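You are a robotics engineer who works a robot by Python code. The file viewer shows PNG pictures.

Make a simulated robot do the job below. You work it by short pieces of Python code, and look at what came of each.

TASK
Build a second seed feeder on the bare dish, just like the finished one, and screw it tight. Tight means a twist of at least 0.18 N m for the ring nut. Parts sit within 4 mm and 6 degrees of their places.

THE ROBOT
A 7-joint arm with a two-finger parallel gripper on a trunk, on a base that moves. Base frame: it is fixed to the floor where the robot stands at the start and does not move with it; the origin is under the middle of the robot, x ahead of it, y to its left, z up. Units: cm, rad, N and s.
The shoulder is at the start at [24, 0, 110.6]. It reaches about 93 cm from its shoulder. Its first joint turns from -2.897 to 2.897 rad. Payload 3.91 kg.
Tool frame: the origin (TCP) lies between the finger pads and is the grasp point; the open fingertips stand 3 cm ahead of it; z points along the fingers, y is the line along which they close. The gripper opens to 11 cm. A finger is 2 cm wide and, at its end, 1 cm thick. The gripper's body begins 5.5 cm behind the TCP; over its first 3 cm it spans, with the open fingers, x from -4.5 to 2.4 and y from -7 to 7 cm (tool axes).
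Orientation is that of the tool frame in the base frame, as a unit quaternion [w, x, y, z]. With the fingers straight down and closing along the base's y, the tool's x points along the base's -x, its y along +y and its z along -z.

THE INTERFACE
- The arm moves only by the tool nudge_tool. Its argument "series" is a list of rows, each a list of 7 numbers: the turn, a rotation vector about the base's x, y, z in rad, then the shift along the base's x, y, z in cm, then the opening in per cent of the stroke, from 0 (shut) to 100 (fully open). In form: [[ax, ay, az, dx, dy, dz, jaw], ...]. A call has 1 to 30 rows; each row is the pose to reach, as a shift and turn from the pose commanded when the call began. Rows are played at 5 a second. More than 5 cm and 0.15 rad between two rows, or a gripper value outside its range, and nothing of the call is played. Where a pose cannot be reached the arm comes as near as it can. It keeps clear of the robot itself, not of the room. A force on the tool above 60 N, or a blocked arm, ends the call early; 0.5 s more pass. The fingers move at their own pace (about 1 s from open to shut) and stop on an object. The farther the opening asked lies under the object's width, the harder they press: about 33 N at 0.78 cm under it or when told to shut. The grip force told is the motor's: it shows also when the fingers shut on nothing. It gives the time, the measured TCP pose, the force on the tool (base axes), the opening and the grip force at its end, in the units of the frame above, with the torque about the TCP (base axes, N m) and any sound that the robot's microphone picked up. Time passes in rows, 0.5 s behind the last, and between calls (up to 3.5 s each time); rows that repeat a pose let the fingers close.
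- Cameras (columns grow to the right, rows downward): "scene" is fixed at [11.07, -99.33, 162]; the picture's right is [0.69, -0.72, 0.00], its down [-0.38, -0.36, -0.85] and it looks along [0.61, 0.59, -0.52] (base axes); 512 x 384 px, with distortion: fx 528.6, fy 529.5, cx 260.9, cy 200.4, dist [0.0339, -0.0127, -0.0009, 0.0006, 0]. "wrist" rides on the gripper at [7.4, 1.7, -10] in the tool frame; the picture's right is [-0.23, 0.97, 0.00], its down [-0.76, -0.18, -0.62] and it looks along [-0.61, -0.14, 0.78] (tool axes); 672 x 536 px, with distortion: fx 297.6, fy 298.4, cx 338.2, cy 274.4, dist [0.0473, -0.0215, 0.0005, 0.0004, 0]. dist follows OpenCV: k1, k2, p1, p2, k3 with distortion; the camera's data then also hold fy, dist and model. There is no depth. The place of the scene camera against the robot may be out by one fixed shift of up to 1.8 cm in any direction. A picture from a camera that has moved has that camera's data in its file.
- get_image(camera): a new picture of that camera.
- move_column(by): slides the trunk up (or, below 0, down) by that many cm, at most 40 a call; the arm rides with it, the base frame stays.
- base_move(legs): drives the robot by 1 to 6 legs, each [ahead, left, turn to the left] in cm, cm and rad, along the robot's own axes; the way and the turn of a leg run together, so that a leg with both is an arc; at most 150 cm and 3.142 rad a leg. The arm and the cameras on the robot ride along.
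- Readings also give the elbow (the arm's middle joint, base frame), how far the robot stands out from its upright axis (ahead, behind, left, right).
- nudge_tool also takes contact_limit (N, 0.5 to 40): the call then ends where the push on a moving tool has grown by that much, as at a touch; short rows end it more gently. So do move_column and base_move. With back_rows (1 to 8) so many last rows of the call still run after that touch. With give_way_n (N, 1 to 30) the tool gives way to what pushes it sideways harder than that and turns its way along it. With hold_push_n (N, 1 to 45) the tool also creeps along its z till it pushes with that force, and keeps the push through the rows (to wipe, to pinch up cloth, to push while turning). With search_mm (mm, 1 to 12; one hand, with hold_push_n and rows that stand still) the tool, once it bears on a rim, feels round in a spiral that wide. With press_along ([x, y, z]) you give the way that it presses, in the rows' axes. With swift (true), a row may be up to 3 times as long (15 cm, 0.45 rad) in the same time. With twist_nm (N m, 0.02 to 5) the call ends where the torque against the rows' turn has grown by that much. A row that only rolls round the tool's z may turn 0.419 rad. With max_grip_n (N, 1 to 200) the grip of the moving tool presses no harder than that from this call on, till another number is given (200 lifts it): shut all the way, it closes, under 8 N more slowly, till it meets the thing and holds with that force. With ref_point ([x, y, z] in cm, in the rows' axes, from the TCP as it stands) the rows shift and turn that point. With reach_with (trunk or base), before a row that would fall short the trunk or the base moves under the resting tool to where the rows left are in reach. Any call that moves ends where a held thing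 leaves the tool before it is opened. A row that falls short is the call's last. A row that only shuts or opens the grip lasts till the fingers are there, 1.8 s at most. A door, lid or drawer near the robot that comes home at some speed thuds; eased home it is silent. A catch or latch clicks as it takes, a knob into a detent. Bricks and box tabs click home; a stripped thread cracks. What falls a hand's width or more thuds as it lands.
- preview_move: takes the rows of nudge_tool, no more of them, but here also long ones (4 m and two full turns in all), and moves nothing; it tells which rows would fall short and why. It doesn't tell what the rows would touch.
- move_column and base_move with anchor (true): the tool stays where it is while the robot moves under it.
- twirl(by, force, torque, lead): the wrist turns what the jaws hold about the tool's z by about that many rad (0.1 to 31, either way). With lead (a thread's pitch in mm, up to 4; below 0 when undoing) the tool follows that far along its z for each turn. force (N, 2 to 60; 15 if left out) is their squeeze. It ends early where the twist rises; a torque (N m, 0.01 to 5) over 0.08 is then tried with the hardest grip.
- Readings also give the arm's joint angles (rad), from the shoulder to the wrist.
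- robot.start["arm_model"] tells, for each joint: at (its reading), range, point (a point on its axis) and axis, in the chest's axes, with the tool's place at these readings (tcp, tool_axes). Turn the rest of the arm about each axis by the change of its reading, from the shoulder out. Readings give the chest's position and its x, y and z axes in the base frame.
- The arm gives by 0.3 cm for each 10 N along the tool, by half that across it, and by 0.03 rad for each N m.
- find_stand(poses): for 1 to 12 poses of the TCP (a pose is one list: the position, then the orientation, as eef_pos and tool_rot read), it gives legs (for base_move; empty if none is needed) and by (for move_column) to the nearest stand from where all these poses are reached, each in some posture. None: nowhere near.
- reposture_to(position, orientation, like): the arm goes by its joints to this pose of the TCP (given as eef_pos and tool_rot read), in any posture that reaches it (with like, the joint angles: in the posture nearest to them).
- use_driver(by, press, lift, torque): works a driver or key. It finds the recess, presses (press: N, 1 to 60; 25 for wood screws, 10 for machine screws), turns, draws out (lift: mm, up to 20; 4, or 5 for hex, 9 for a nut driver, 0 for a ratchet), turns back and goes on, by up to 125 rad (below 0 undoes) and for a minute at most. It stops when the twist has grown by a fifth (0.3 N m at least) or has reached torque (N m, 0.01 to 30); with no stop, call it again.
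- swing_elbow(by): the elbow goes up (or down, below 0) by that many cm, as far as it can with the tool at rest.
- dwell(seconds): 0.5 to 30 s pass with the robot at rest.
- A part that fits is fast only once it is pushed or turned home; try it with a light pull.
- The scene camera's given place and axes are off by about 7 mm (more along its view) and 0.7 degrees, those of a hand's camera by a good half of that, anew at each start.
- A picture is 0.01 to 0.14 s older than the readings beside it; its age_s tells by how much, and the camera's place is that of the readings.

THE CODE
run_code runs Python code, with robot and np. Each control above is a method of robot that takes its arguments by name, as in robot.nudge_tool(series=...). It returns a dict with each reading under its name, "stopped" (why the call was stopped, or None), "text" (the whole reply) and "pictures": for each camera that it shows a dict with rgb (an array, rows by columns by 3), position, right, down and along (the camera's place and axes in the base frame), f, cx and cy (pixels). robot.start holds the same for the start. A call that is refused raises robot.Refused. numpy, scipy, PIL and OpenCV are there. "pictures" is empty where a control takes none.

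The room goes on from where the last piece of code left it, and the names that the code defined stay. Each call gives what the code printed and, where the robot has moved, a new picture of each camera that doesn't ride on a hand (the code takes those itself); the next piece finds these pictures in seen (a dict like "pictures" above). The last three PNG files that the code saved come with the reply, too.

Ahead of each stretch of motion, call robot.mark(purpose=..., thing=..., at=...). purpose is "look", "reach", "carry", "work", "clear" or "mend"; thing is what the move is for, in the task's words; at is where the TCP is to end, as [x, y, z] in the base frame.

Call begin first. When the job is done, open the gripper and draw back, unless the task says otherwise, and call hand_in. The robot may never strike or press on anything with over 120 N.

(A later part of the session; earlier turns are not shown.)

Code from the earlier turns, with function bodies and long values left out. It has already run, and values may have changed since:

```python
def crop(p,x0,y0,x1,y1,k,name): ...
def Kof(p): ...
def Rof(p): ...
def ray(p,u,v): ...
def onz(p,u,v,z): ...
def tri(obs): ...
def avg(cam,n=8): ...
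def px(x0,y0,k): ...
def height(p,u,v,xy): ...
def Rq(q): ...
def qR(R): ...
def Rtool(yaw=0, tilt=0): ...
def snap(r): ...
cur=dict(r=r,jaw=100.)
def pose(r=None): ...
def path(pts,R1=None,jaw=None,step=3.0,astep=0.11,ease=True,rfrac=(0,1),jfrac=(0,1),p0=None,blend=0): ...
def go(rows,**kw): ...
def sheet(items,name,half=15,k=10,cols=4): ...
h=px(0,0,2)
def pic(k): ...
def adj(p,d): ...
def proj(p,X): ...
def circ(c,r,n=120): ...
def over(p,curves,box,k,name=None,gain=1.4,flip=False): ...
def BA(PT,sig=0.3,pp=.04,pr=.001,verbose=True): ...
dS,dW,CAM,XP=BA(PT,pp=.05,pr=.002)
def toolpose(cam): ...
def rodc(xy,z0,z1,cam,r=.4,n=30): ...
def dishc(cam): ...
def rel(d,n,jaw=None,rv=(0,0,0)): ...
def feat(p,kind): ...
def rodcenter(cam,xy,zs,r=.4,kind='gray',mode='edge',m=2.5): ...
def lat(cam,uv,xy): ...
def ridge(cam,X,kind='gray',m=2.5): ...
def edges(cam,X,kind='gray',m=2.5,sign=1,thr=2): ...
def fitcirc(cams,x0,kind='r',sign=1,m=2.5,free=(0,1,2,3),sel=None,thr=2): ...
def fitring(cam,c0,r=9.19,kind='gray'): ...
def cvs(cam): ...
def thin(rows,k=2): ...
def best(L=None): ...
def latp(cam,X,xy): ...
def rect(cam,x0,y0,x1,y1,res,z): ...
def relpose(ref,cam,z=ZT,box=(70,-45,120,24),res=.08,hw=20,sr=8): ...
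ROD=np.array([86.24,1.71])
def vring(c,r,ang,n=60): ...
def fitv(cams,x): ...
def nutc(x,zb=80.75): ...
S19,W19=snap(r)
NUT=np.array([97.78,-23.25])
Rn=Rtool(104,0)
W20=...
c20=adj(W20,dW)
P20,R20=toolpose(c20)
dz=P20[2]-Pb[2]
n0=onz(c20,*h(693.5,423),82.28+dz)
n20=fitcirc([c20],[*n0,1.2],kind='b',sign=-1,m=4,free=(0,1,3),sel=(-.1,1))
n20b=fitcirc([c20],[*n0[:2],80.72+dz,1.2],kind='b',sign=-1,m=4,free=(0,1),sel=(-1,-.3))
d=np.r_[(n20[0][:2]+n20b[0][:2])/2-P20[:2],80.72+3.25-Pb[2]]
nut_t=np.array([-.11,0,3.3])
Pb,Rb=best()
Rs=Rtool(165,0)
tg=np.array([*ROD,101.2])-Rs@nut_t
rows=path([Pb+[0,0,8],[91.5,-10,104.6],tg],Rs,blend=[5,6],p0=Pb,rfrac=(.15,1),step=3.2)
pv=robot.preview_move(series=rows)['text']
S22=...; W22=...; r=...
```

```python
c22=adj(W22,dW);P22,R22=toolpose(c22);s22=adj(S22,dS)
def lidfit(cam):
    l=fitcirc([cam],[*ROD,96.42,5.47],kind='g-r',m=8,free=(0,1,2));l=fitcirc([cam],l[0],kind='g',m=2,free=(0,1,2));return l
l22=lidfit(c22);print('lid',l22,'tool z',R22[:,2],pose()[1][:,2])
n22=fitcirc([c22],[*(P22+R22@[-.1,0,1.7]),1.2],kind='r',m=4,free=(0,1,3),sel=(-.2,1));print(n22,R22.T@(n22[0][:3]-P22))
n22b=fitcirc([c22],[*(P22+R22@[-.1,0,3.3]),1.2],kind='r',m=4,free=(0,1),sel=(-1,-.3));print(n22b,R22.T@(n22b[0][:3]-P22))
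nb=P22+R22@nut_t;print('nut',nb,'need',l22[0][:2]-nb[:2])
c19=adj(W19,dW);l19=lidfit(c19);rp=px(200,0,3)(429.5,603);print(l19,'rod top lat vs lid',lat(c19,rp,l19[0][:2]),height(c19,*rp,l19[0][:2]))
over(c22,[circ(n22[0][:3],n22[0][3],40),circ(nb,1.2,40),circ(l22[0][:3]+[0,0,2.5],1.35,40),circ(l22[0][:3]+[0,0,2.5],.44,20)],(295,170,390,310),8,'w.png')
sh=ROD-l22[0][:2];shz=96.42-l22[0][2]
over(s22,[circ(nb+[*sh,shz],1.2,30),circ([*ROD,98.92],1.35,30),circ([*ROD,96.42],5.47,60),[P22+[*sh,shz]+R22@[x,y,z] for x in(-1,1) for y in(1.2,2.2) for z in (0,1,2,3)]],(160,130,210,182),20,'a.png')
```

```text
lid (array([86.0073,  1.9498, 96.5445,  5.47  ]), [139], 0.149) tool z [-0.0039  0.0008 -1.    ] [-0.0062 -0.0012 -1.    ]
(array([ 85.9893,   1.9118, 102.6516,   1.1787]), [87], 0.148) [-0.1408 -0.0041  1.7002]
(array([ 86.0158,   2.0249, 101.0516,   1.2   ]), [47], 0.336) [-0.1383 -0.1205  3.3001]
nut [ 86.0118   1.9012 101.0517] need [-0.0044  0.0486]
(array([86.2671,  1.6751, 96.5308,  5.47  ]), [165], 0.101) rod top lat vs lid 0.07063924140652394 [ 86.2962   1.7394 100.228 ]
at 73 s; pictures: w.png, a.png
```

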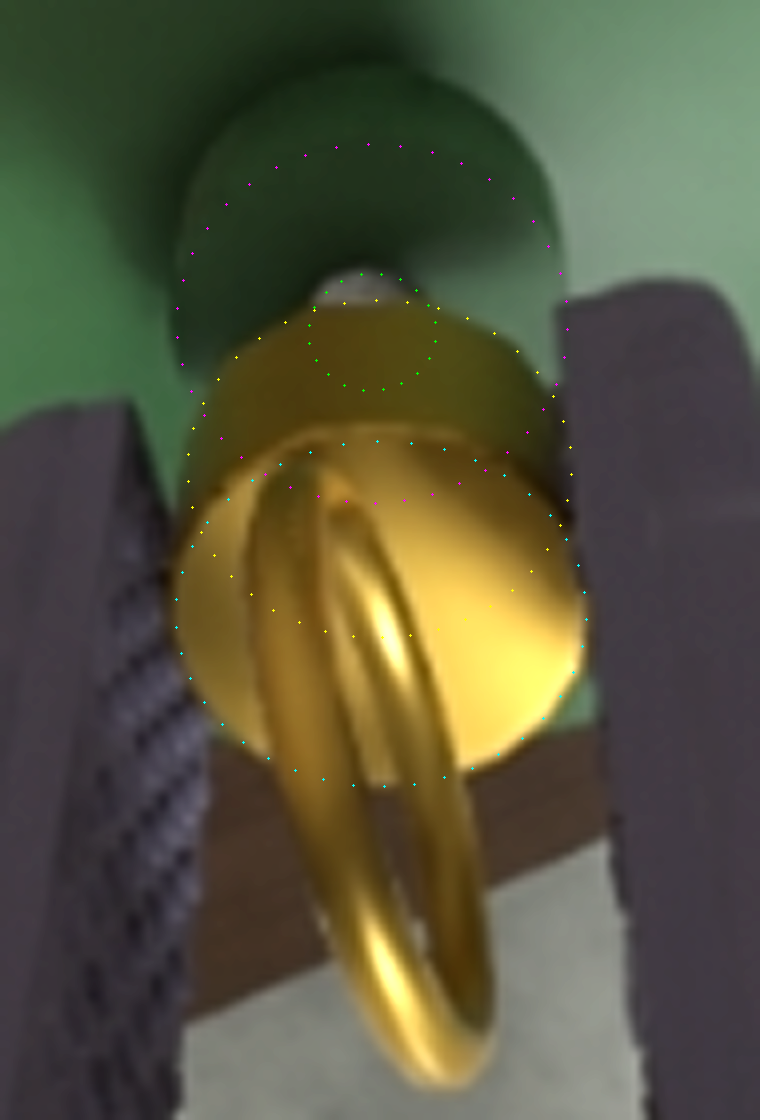

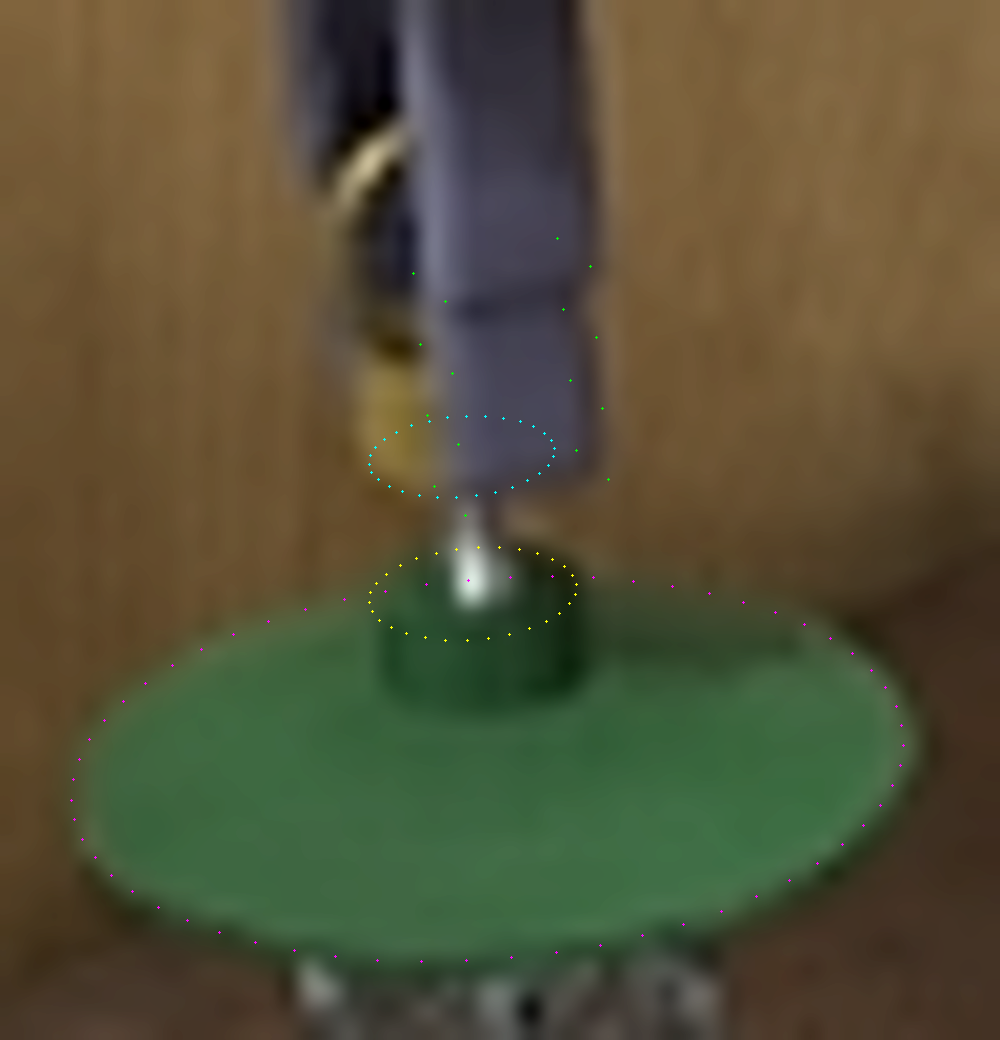

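```python
zs=[.4,.7,.9,1.1,1.3,1.5,1.7,1.9,2.1,2.3]
r=go([[0,-0.005,0,0.10,0.05,-z,0] for z in zs],contact_limit=4)
S23,W23=snap(r)
def report(W):
    c=adj(W,dW);P,R=toolpose(c);l=lidfit(c);nb=P+R@nut_t
    print('lid',l,'nut-lid',nb-l[0][:3]-[0,0,2.5],'tcp-lid',P-l[0][:3]-[0,0,2.5],'z axis',R[:,2],pose()[1][:,2]);return c,P,R,l[0]
c,P,R,l=report(W23)
over(W23,[],(220,0,470,330),3,'w.png');over(S23,[],(150,120,220,190),12,'a.png')
```

```text
clock: 75.0
eef_pos: [86.26, 1.93, 103.49]
tool_rot: [-0.002, 0.991, -0.133, 0.003]
contact_force: [1.6, -0.6, -2.1]
moment: [-0.01, -0.02, 0.03]
width: 2.37
grasp_force: 33.2
joint angles: [-1.428, 1.859, 1.552, 2.033, 1.309, 1.457, -0.332]
elbow: [54.44, 18.93, 126.71]
joints allow a turn about the tool's z of: [3.316, -1.222]
stopped in row 6: the force on the tool changed by as much as was asked; the commanded pose now lies on the row's line, as far along as the tool got
snap 23
lid (array([86.2031,  1.6903, 96.5178,  5.47  ]), [147], 0.149) nut-lid [0.0216 0.1129 1.1278] tcp-lid [0.0961 0.0775 4.4286] z axis [ 0.0096  0.002  -1.    ] [ 0.0065  0.0032 -1.    ]
at 75 s; pictures: scene, w.png, a.png
```

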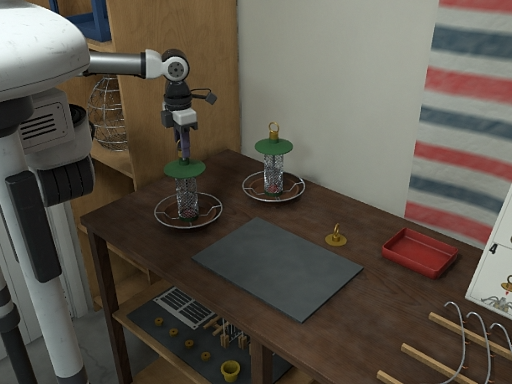

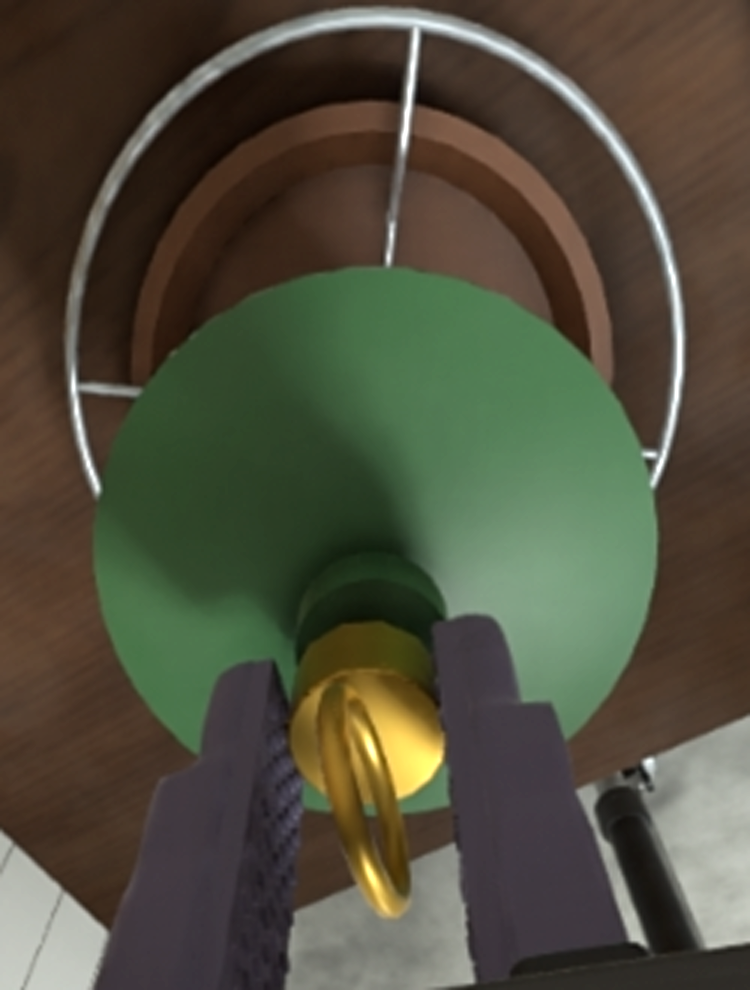

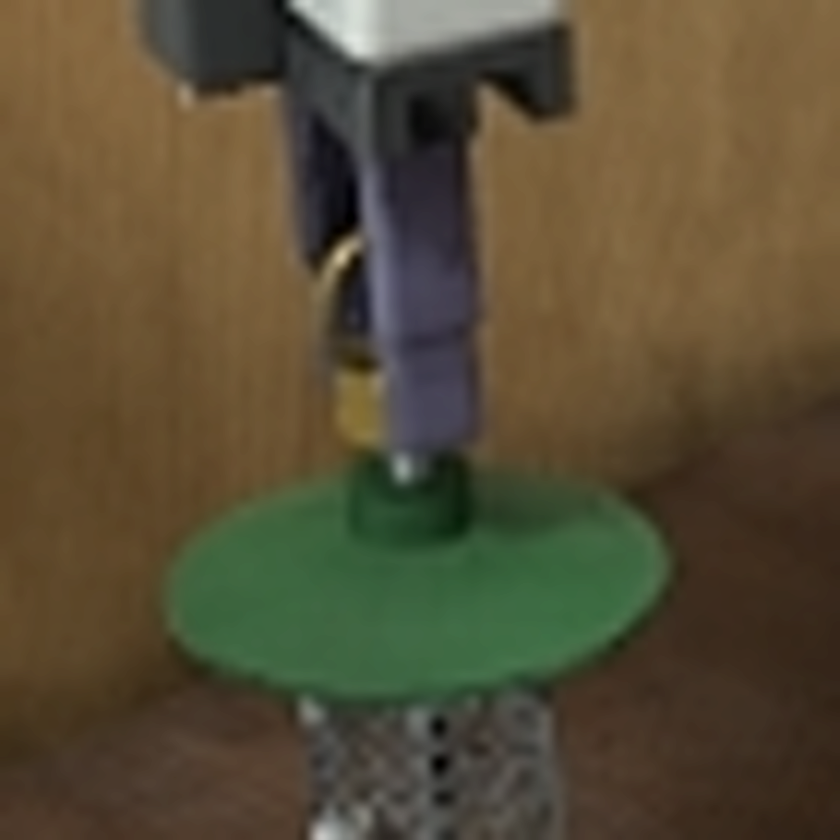

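```python
robot.mark(purpose='work',thing='ring nut',at=[86.3,1.8,102.2])
ref=[float(x) for x in pose()[1]@nut_t]
n=22
rows=[[0,0,0,0.06,-0.04,-0.05,0]]+[[0,0,-np.pi*i/n,0.06,-0.04,-0.05,0] for i in range(1,n+1)]
r=go(rows,hold_push_n=4,twist_nm=0.15,ref_point=ref)
S24,W24=snap(r);c,P,R,l=report(W24)
over(W24,[],(220,0,470,330),3,'w.png');over(S24,[],(150,120,220,190),12,'a.png')
```

```text
clock: 80.0
eef_pos: [86.17, 1.79, 102.76]
tool_rot: [-0.003, 0.133, 0.991, 0.0]
contact_force: [-0.3, -3.0, 5.5]
moment: [0.01, 0.05, 0.03]
width: 2.37
grasp_force: 32.8
joint angles: [-1.41, 1.651, 1.443, 2.032, 1.438, 1.653, 2.773]
elbow: [55.3, 20.31, 119.66]
joints allow a turn about the tool's z of: [0.175, -4.538]
snap 24
lid (array([86.1907,  1.6897, 96.4717,  5.47  ]), [139], 0.15) nut-lid [0.0231 0.0521 0.4639] tcp-lid [-0.0633  0.0839  3.7644] z axis [-0.006 -0.001 -1.   ] [-0.0059  0.0008 -1.    ]
at 80 s; pictures: scene, w.png, a.png
```

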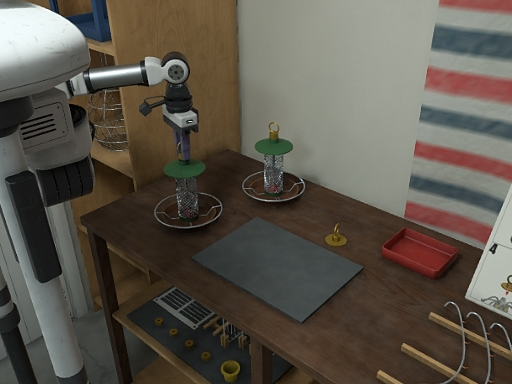

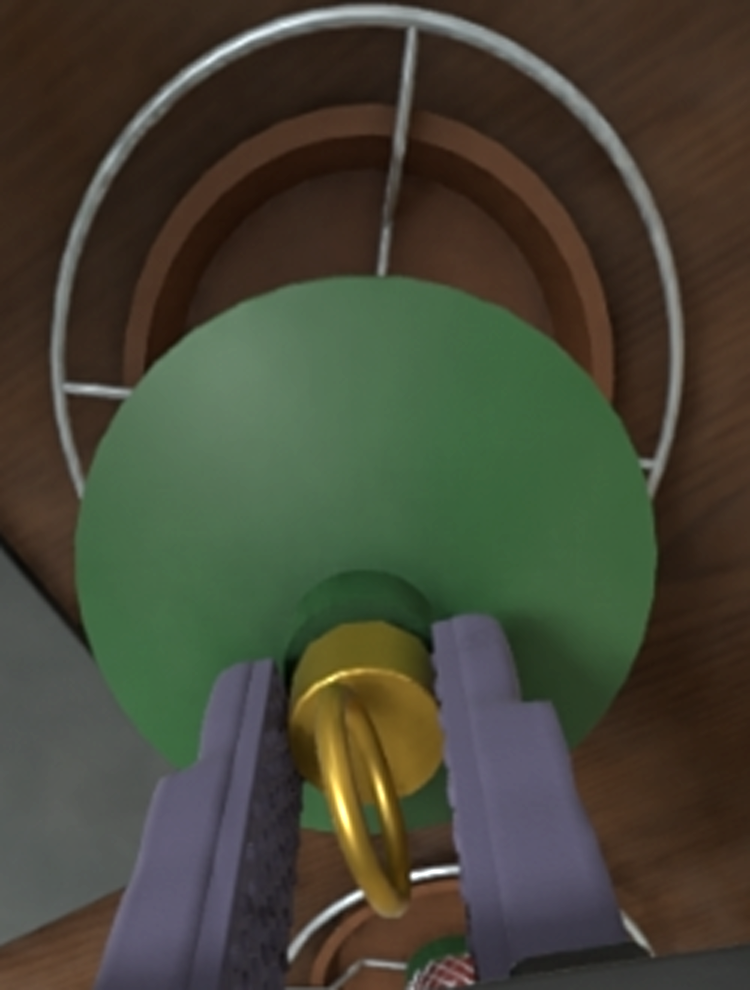

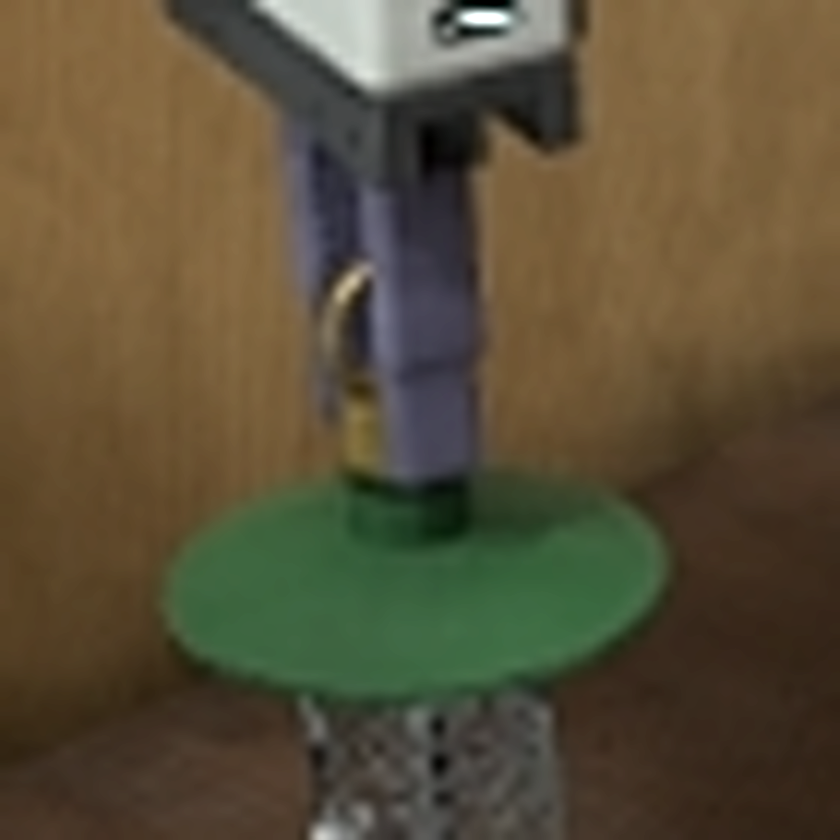

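```python
def short(r):
    print('t',r['clock'],'pos',r['eef_pos'],'q',r['tool_rot'],'F',r['contact_force'],r.get('mean force'),'M',r['moment'],'w',r['width'],'j7',r['joint angles'][6],'stop',r['stopped'],[l for l in r['text'].split('\n') if not l.startswith(('clock','eef','tool_rot','contact','mean f','moment','width','grasp','joint','elbow','trunk','robot x','stands','chest'))])
def gq(rows,**kw):
    r=robot.nudge_tool(series=[[float(x) for x in q] for q in rows],**kw);cur['r']=r;cur['jaw']=rows[-1][6];short(r);return r
def back(d=(0,0,0),ang=np.pi):
    n=int(np.ceil(ang/.40))
    return gq([[0,0,0,*d,38]]*3+[[0,0,ang*i/n,*d,38] for i in range(1,n+1)]+[[0,0,ang,*d,0]])
r=back((0.10,-0.075,0.12))
S25,W25=snap(r);c,P,R,l=report(W25)
over(W25,[],(220,0,470,330),3,'w.png')
```

```text
t 83.3 pos [86.22, 1.72, 102.63] q [-0.002, 0.992, -0.13, 0.001] F [-0.8, -1.9, 0.3] None M [-0.04, 0.01, -0.01] w 2.37 j7 -0.337 stop None []
snap 25
lid (array([86.0513,  1.6403, 96.5804,  5.47  ]), [142], 0.149) nut-lid [0.0325 0.0263 0.3016] tcp-lid [ 0.1277 -0.0132  3.6018] z axis [ 0.0034  0.0033 -1.    ] [ 0.0025  0.0037 -1.    ]
at 83 s; pictures: scene, w.png
```

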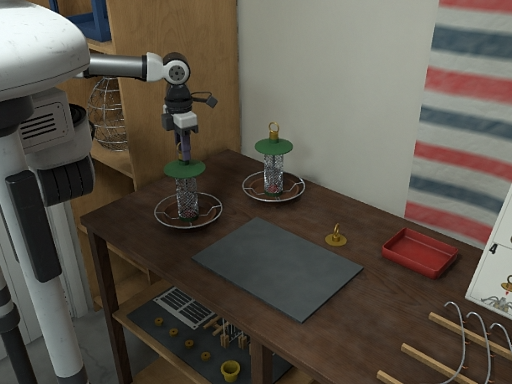

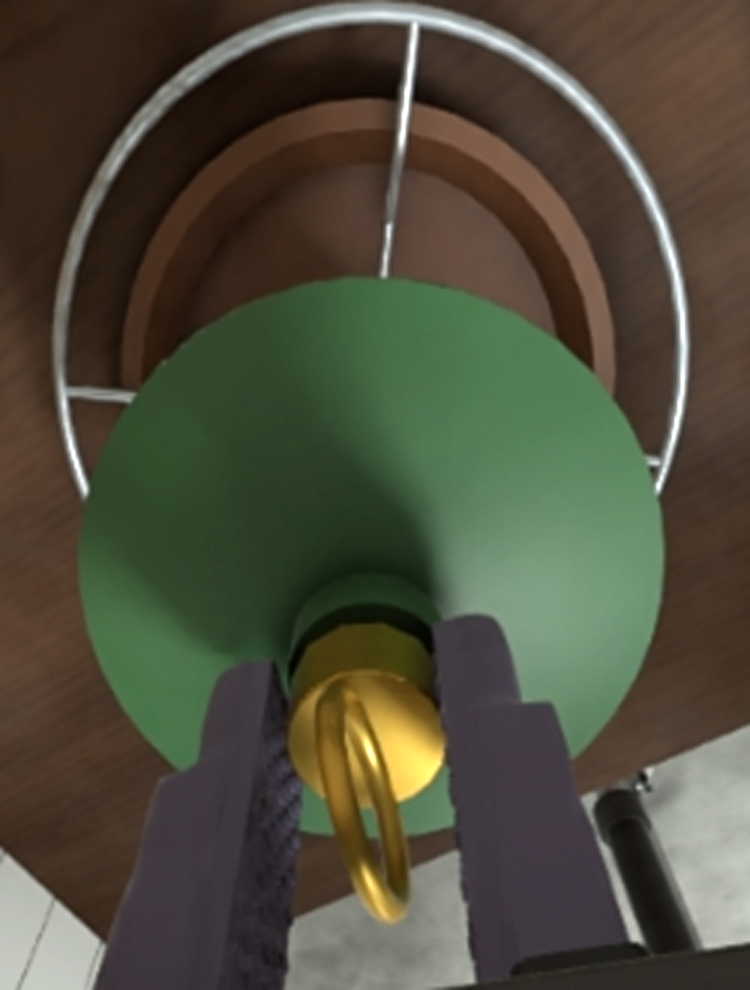

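```python
def fwd(ref=None,n=10,tw=0.12,push=3,ang=np.pi):
    kw={} if ref is None else dict(ref_point=[float(x) for x in ref])
    return gq([[0,0,-ang*i/n,0,0,0,0] for i in range(1,n+1)],hold_push_n=push,twist_nm=tw,**kw)
try: r=fwd((-0.06,0.015,0))
except robot.Refused as e:
    print(e);r=fwd((-0.06,0.015,0),n=22)
S26,W26=snap(r);c,P,R,l=report(W26)
over(W26,[],(220,0,470,330),3,'w.png');over(S26,[],(150,120,220,190),12,'a.png')
```

```text
t 86.0 pos [86.2, 1.79, 102.54] q [0.001, 0.134, 0.991, -0.001] F [1.9, -0.6, 2.5] None M [0.02, -0.01, 0.01] w 2.37 j7 2.777 stop None []
snap 26
lid (array([86.0888,  1.6698, 96.4835,  5.47  ]), [141], 0.148) nut-lid [0.08   0.0301 0.2488] tcp-lid [-0.0121  0.0668  3.5491] z axis [-0.0043 -0.0023 -1.    ] [ 0.0017 -0.0022 -1.    ]
at 86 s; pictures: scene, w.png, a.png
```

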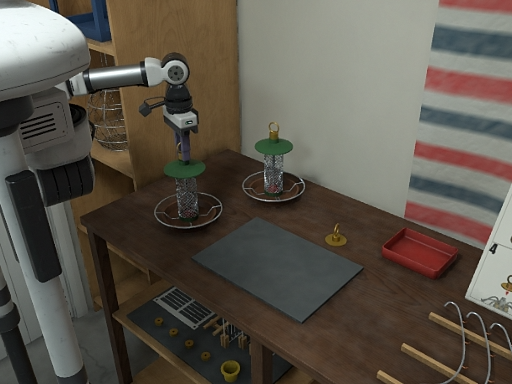

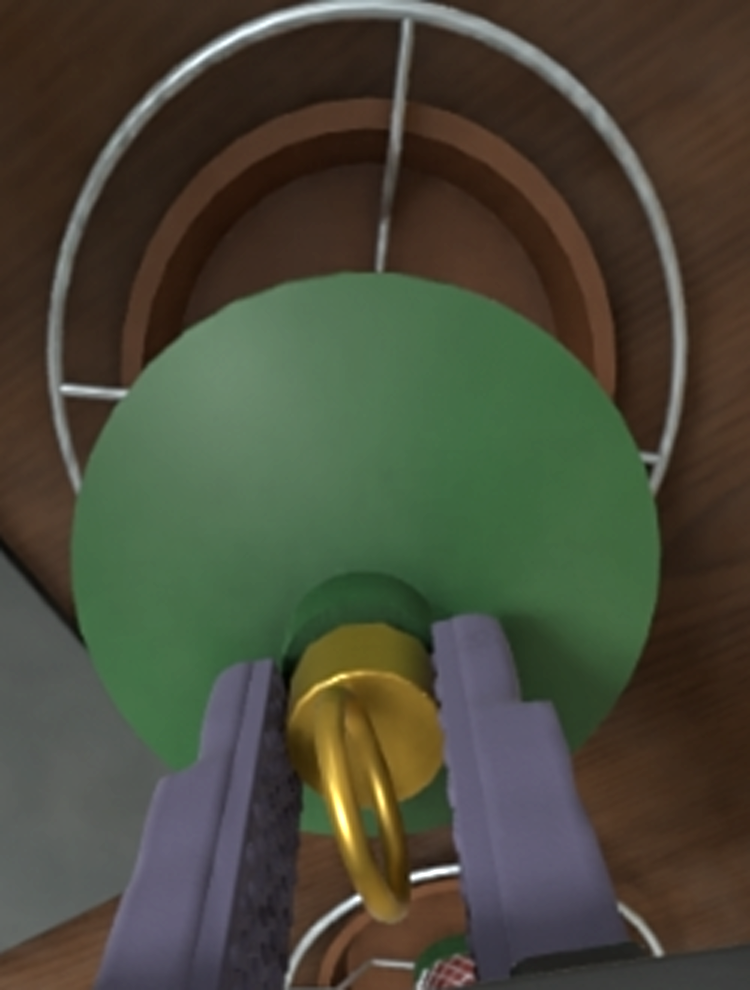

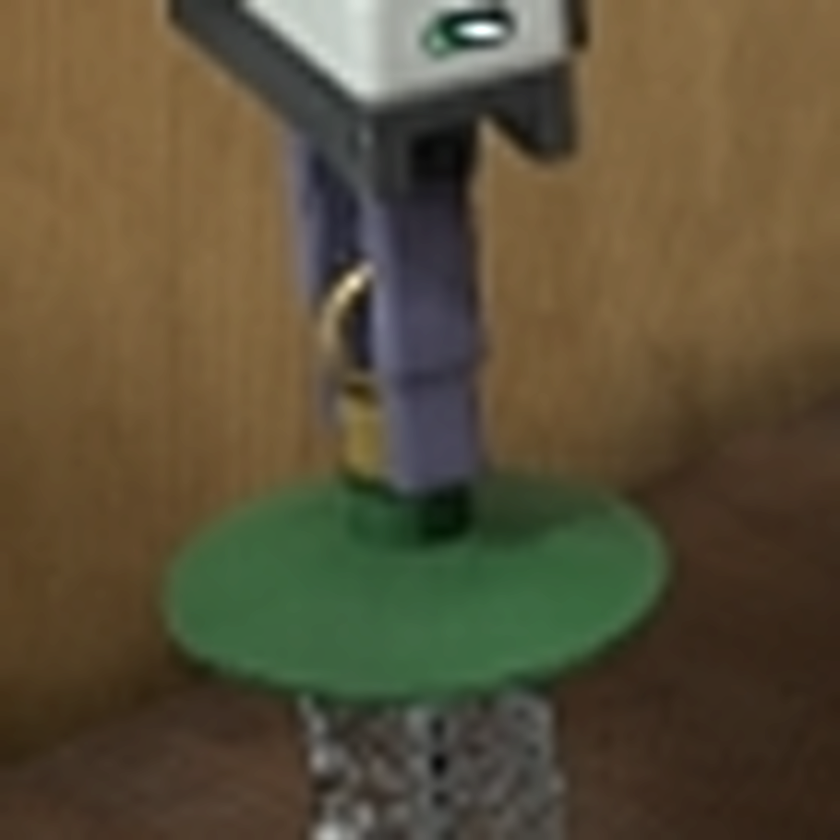

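```python
def quick():
    W=avg('wrist',3);c=adj(W,dW);P,R=toolpose(c);l=lidfit(c)[0];e=P-l[:3]-[0,0,2.5];print('   tcp-knob',e,'lid',l[:3]);return e,W
gap=0.40;e=np.array([-.012,.067,3.549]);dxy=(0.05,-0.02)
for k in range(3):
    dz=float(np.clip(gap+3.28-e[2]+0.17,0.05,0.35))
    r=back((*dxy,dz));e,W=quick()
    if r['stopped'] or abs(r['width']-2.37)>.1 or np.linalg.norm(r['contact_force'])>8: break
    r=fwd();e,W=quick();gap-=0.0625;dxy=(0,0)
    if r['stopped'] or np.linalg.norm(r['contact_force'][:2])>6: break
S27,W27=snap(r);over(W27,[],(220,0,470,330),3,'w.png');over(S27,[],(150,120,220,190),12,'a.png')
```

```text
t 89.5 pos [86.23, 1.71, 102.82] q [-0.001, 0.991, -0.133, 0.0] F [-0.2, -1.5, -0.2] None M [0.0, 0.01, -0.03] w 2.37 j7 -0.326 stop None []
   tcp-knob [0.0378 0.0319 3.7235] lid [86.1947  1.6465 96.4868]
t 92.0 pos [86.23, 1.73, 102.72] q [0.002, 0.132, 0.991, -0.002] F [2.7, -1.7, 2.2] None M [-0.02, 0.01, 0.06] w 2.37 j7 2.777 stop None []
   tcp-knob [0.0616 0.0543 3.6666] lid [86.0977  1.6946 96.5369]
t 95.5 pos [86.2, 1.84, 102.74] q [0.0, 0.992, -0.128, -0.001] F [-0.8, -1.7, -0.7] None M [0.04, 0.0, 0.03] w 2.37 j7 -0.328 stop None []
   tcp-knob [0.0246 0.0234 3.6841] lid [86.1747  1.6805 96.449 ]
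t 98.0 pos [86.32, 1.75, 102.75] q [0.001, 0.131, 0.991, -0.001] F [1.5, -1.9, 1.5] None M [0.11, -0.11, 0.04] w 2.37 j7 2.772 stop None []
   tcp-knob [0.0621 0.0428 3.6282] lid [86.2007  1.7425 96.4972]
t 102.1 pos [86.15, 1.73, 102.72] q [-0.001, 0.992, -0.129, 0.0] F [1.4, 0.7, -0.6] None M [-0.02, 0.01, -0.03] w 2.37 j7 -0.326 stop None []
   tcp-knob [0.0333 0.0335 3.6452] lid [86.1087  1.7014 96.6394]
t 104.6 pos [86.36, 1.81, 102.64] q [0.001, 0.135, 0.991, 0.002] F [4.3, 1.1, 3.5] None M [-0.17, -0.09, 0.04] w 2.37 j7 2.777 stop None []
   tcp-knob [0.0816 0.0233 3.597 ] lid [86.1757  1.7036 96.4816]
snap 27
at 105 s; pictures: scene, w.png, a.png
```

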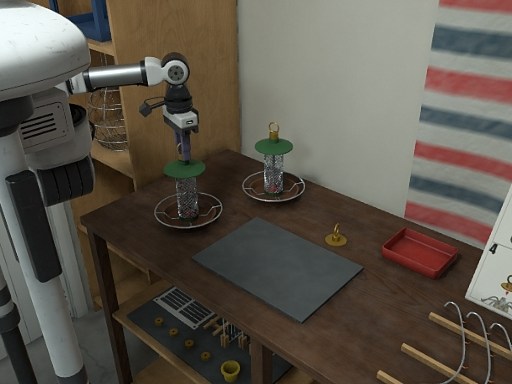

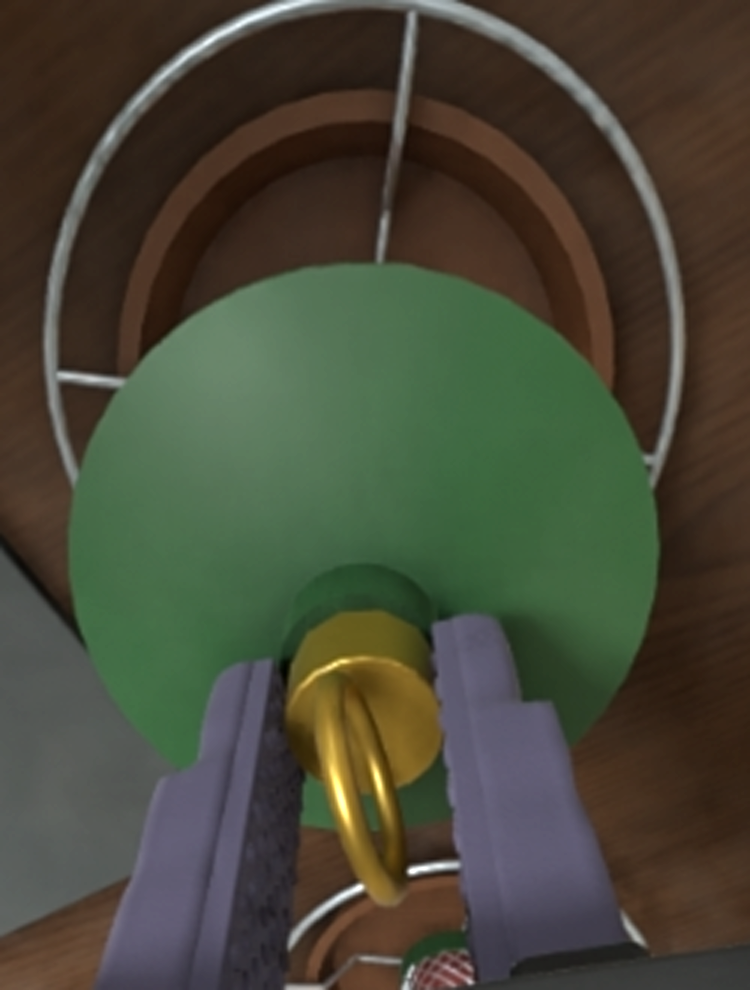

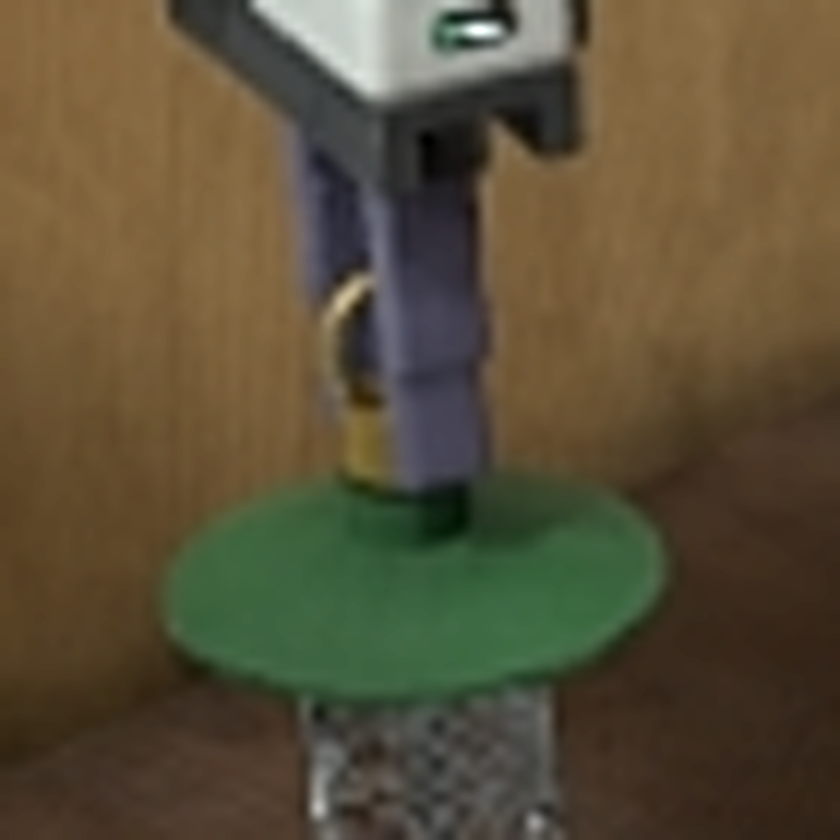

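```python
for k in range(5):
    r=back((0.02 if k==0 else 0,0,0.05));e,W=quick()
    if r['stopped'] or abs(r['width']-2.37)>.1 or np.linalg.norm(r['contact_force'])>8 or e[2]<3.12: break
    r=fwd(n=14 if k<2 else 18);e,W=quick()
    if r['stopped'] or np.linalg.norm(r['contact_force'][:2])>7 or abs(r['moment'][2])>.12: break
S28,W28=snap(r);over(W28,[],(220,0,470,330),3,'w.png');over(S28,[],(150,110,310,240),7,'a.png')
```

```text
t 108.9 pos [86.22, 1.78, 102.52] q [0.0, 0.991, -0.131, 0.001] F [2.4, 2.4, 0.0] None M [0.01, -0.04, 0.06] w 2.37 j7 -0.321 stop None []
   tcp-knob [0.0533 0.0208 3.5067] lid [86.2079  1.6778 96.4942]
t 112.2 pos [86.29, 1.86, 102.56] q [0.003, 0.133, 0.991, -0.001] F [2.3, 1.9, 2.4] None M [-0.03, 0.05, -0.01] w 2.37 j7 2.775 stop None []
   tcp-knob [0.0342 0.037  3.4464] lid [86.1808  1.6198 96.4768]
t 115.9 pos [86.26, 1.81, 102.31] q [0.0, 0.992, -0.129, 0.001] F [0.2, 1.5, -0.4] None M [0.04, -0.01, -0.03] w 2.37 j7 -0.325 stop None []
   tcp-knob [0.0872 0.0079 3.3301] lid [86.1117  1.5885 96.4806]
t 119.2 pos [86.26, 1.73, 102.27] q [0.0, 0.134, 0.991, 0.001] F [-0.1, 0.3, 2.7] None M [0.01, -0.01, 0.03] w 2.37 j7 2.779 stop None []
   tcp-knob [0.0214 0.0591 3.2755] lid [86.2246  1.6453 96.497 ]
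t 123.1 pos [86.21, 1.74, 102.26] q [0.0, 0.992, -0.129, 0.0] F [0.1, 0.2, 0.1] None M [-0.03, -0.03, 0.04] w 2.37 j7 -0.325 stop None []
   tcp-knob [ 0.049  -0.0014  3.2548] lid [86.1949  1.7596 96.4706]
t 127.3 pos [86.22, 1.75, 102.27] q [0.001, 0.131, 0.991, 0.0] F [2.9, -0.9, 2.6] None M [0.16, -0.13, 0.05] w 2.37 j7 2.773 stop None []
   tcp-knob [0.0755 0.0335 3.2132] lid [86.1253  1.6916 96.4209]
t 131.8 pos [86.15, 1.85, 102.21] q [0.002, 0.992, -0.129, -0.001] F [0.5, -1.2, -0.1] None M [-0.03, 0.04, -0.02] w 2.37 j7 -0.321 stop None []
   tcp-knob [-0.0263  0.0297  3.1133] lid [86.2054  1.6717 96.5919]
snap 28
at 132 s; pictures: scene, w.png, a.png
```

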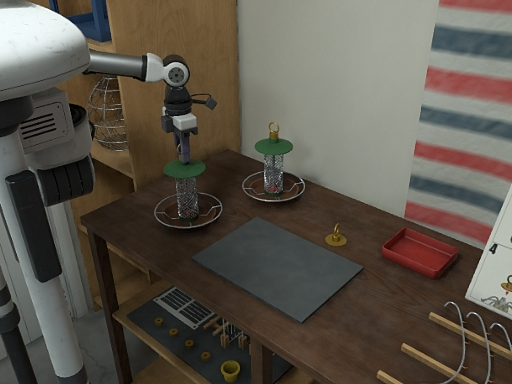

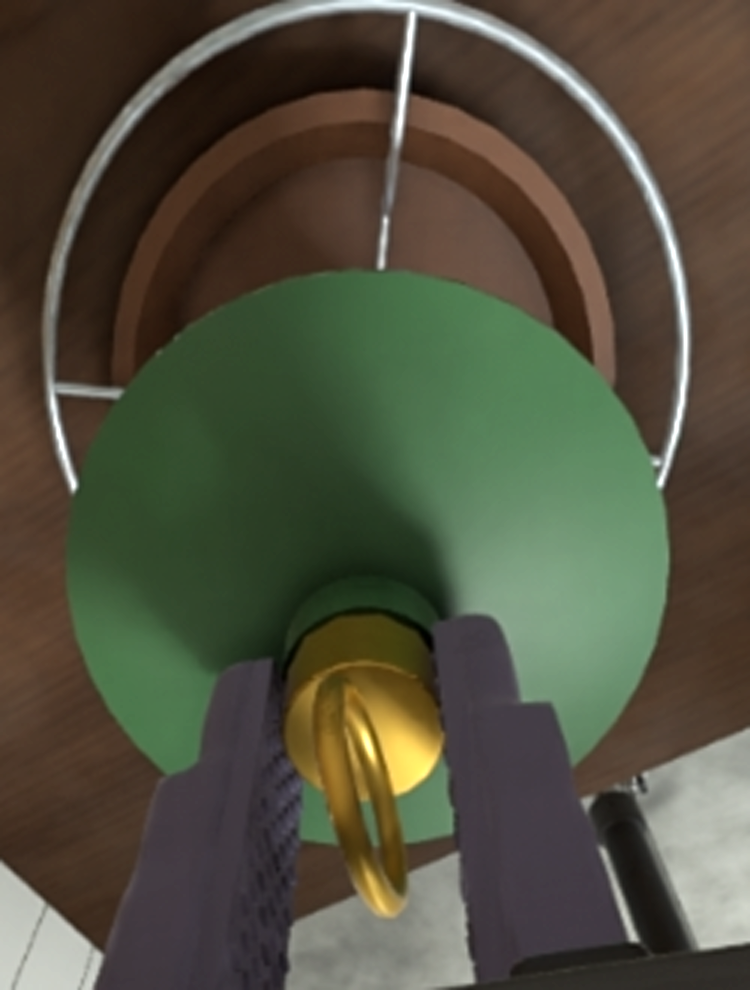

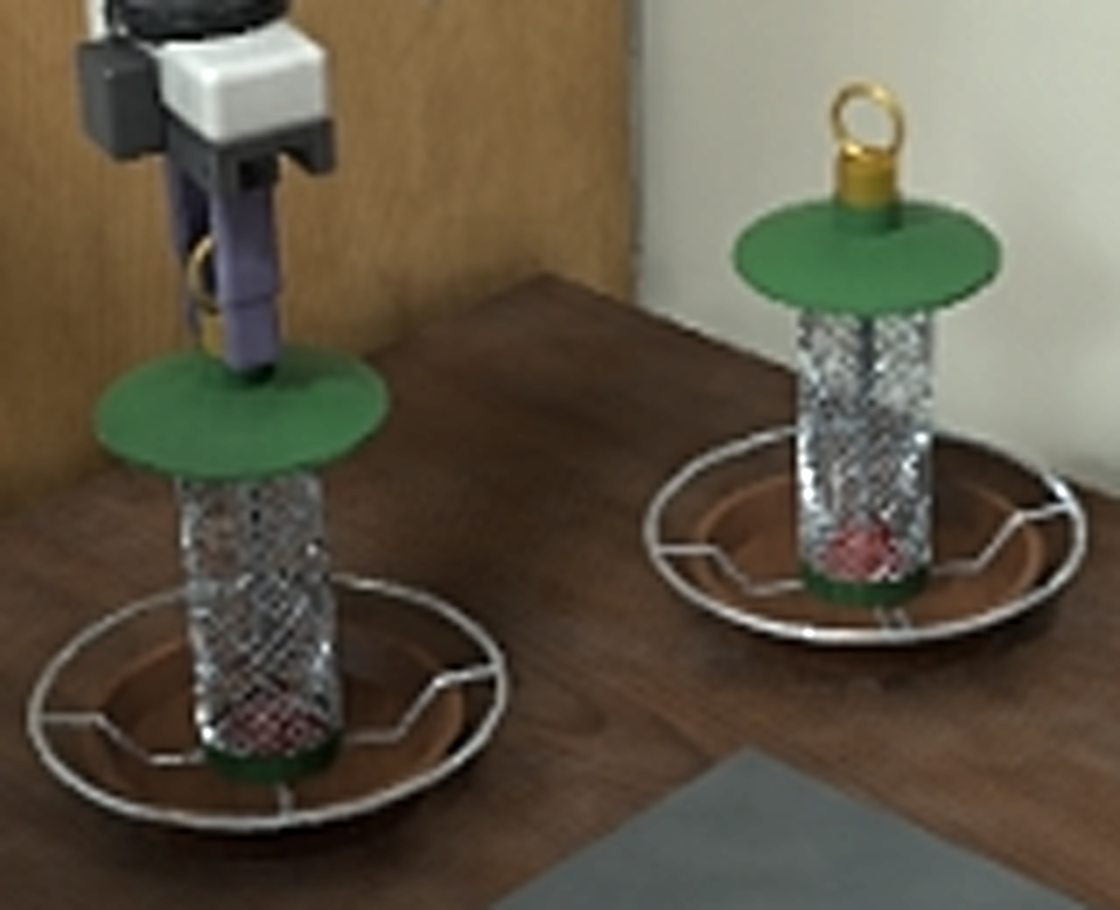

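```python
r=fwd(n=22);e,W=quick()
S29,W29=snap(r);over(W29,[],(220,0,470,330),3,'w.png');over(S29,[],(150,110,310,240),7,'a.png')
```

```text
t 133.1 pos [86.17, 1.89, 102.2] q [0.001, 0.958, -0.288, 0.001] F [0.3, 0.8, 0.8] None M [-0.04, 0.0, -0.07] w 2.37 j7 -0.003 stop stopped in row 3: the torque grew by the amount asked; the commanded pose is now the measured one ['stopped in row 3: the torque grew by the amount asked; the commanded pose is now the measured one']
   tcp-knob [-0.0275  0.0781  3.1181] lid [86.1339  1.598  96.4276]
snap 29
at 133 s; pictures: scene, w.png, a.png
```

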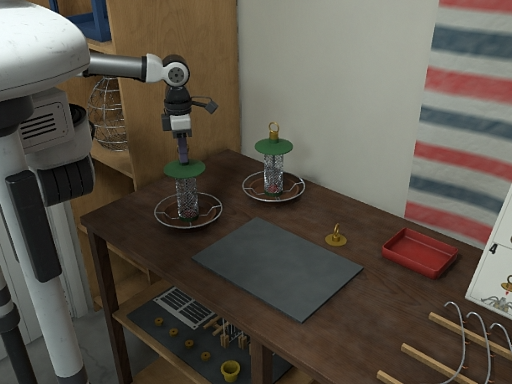

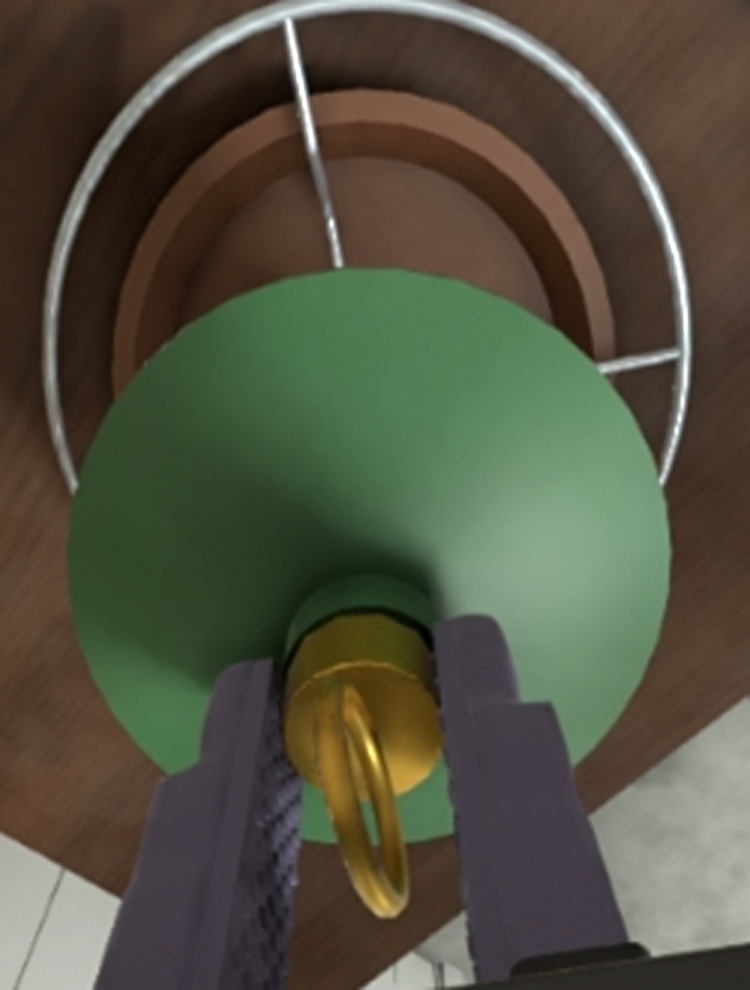

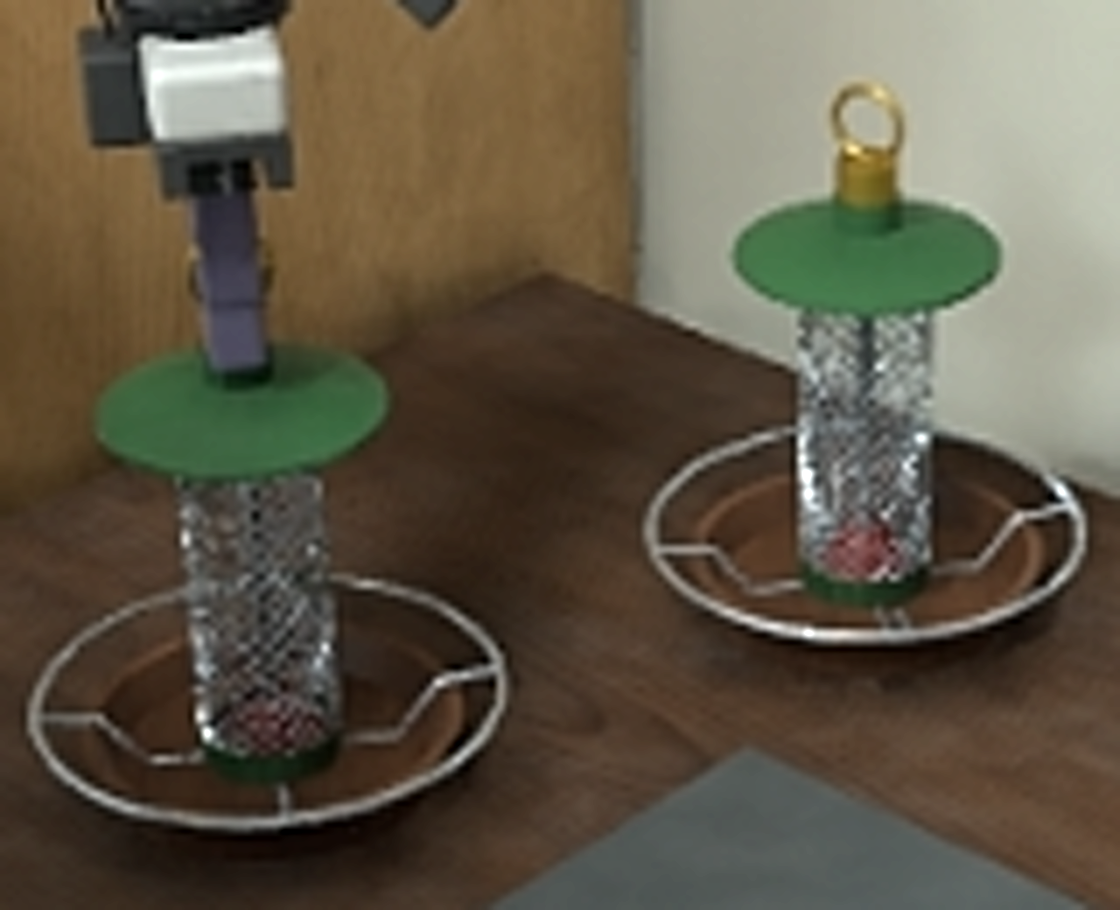

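```python
r=fwd(n=12,tw=0.33,push=6,ang=0.48);e,W=quick()
S30,W30=snap(r);over(W30,[],(220,0,470,330),3,'w.png');over(S30,[],(150,110,310,240),7,'a.png')
```

```text
t 137.1 pos [86.12, 1.87, 102.1] q [0.001, 0.864, -0.503, 0.002] F [2.9, 2.1, 7.3] None M [-0.04, 0.11, 0.15] w 2.36 j7 0.456 stop None []
   tcp-knob [0.0054 0.0795 3.1005] lid [86.1807  1.7906 96.5244]
snap 30
at 137 s; pictures: scene, w.png, a.png
```

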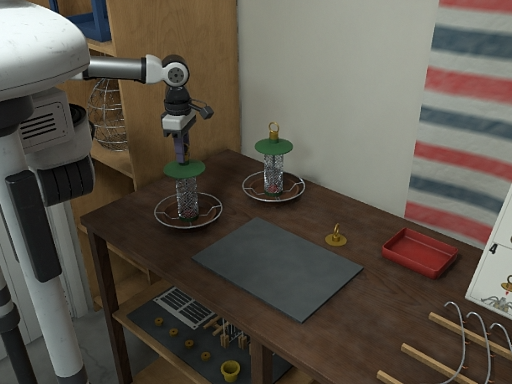

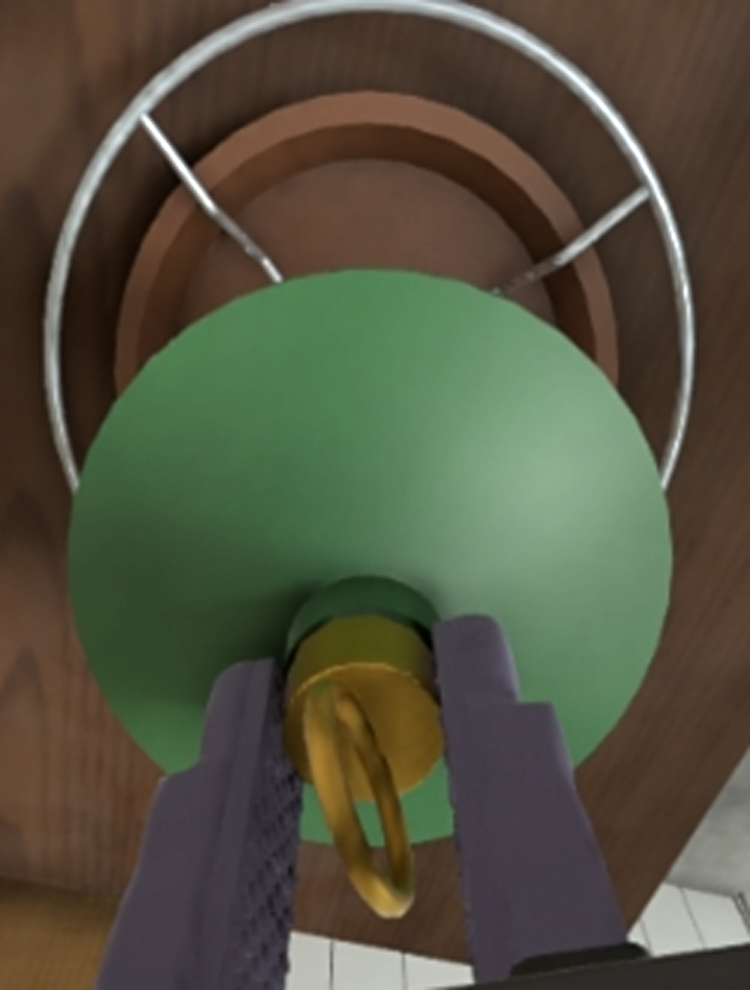

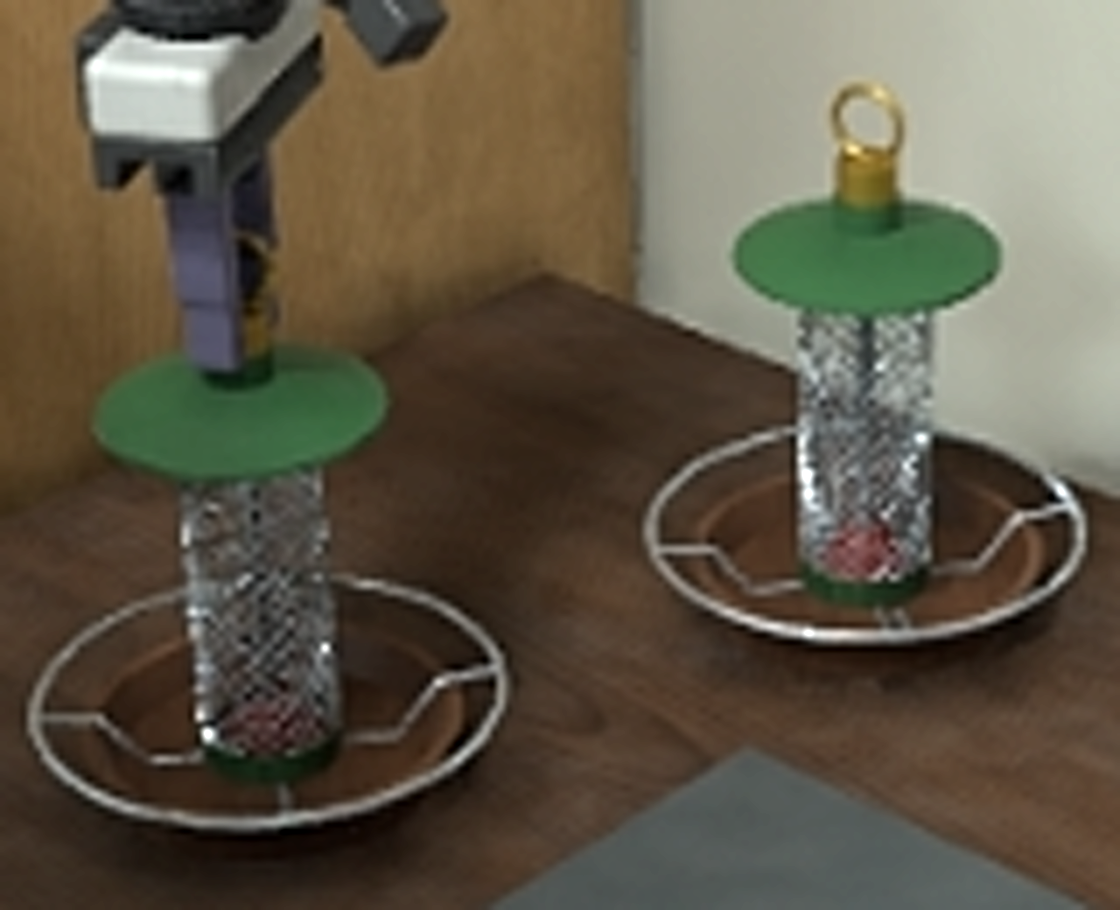

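```python
r=fwd(n=10,tw=0.18,push=7,ang=0.35);e,W=quick()
S31,W31=snap(r);over(W31,[],(220,0,470,330),3,'w.png');over(S31,[],(150,110,310,240),7,'a.png')
```

```text
t 139.6 pos [86.17, 1.89, 102.09] q [0.001, 0.763, -0.646, 0.002] F [1.8, 1.6, 4.3] None M [-0.02, 0.1, 0.17] w 2.36 j7 0.801 stop None []
   tcp-knob [0.0461 0.0871 3.0953] lid [86.1392  1.722  96.4781]
snap 31
at 140 s; pictures: scene, w.png, a.png
```

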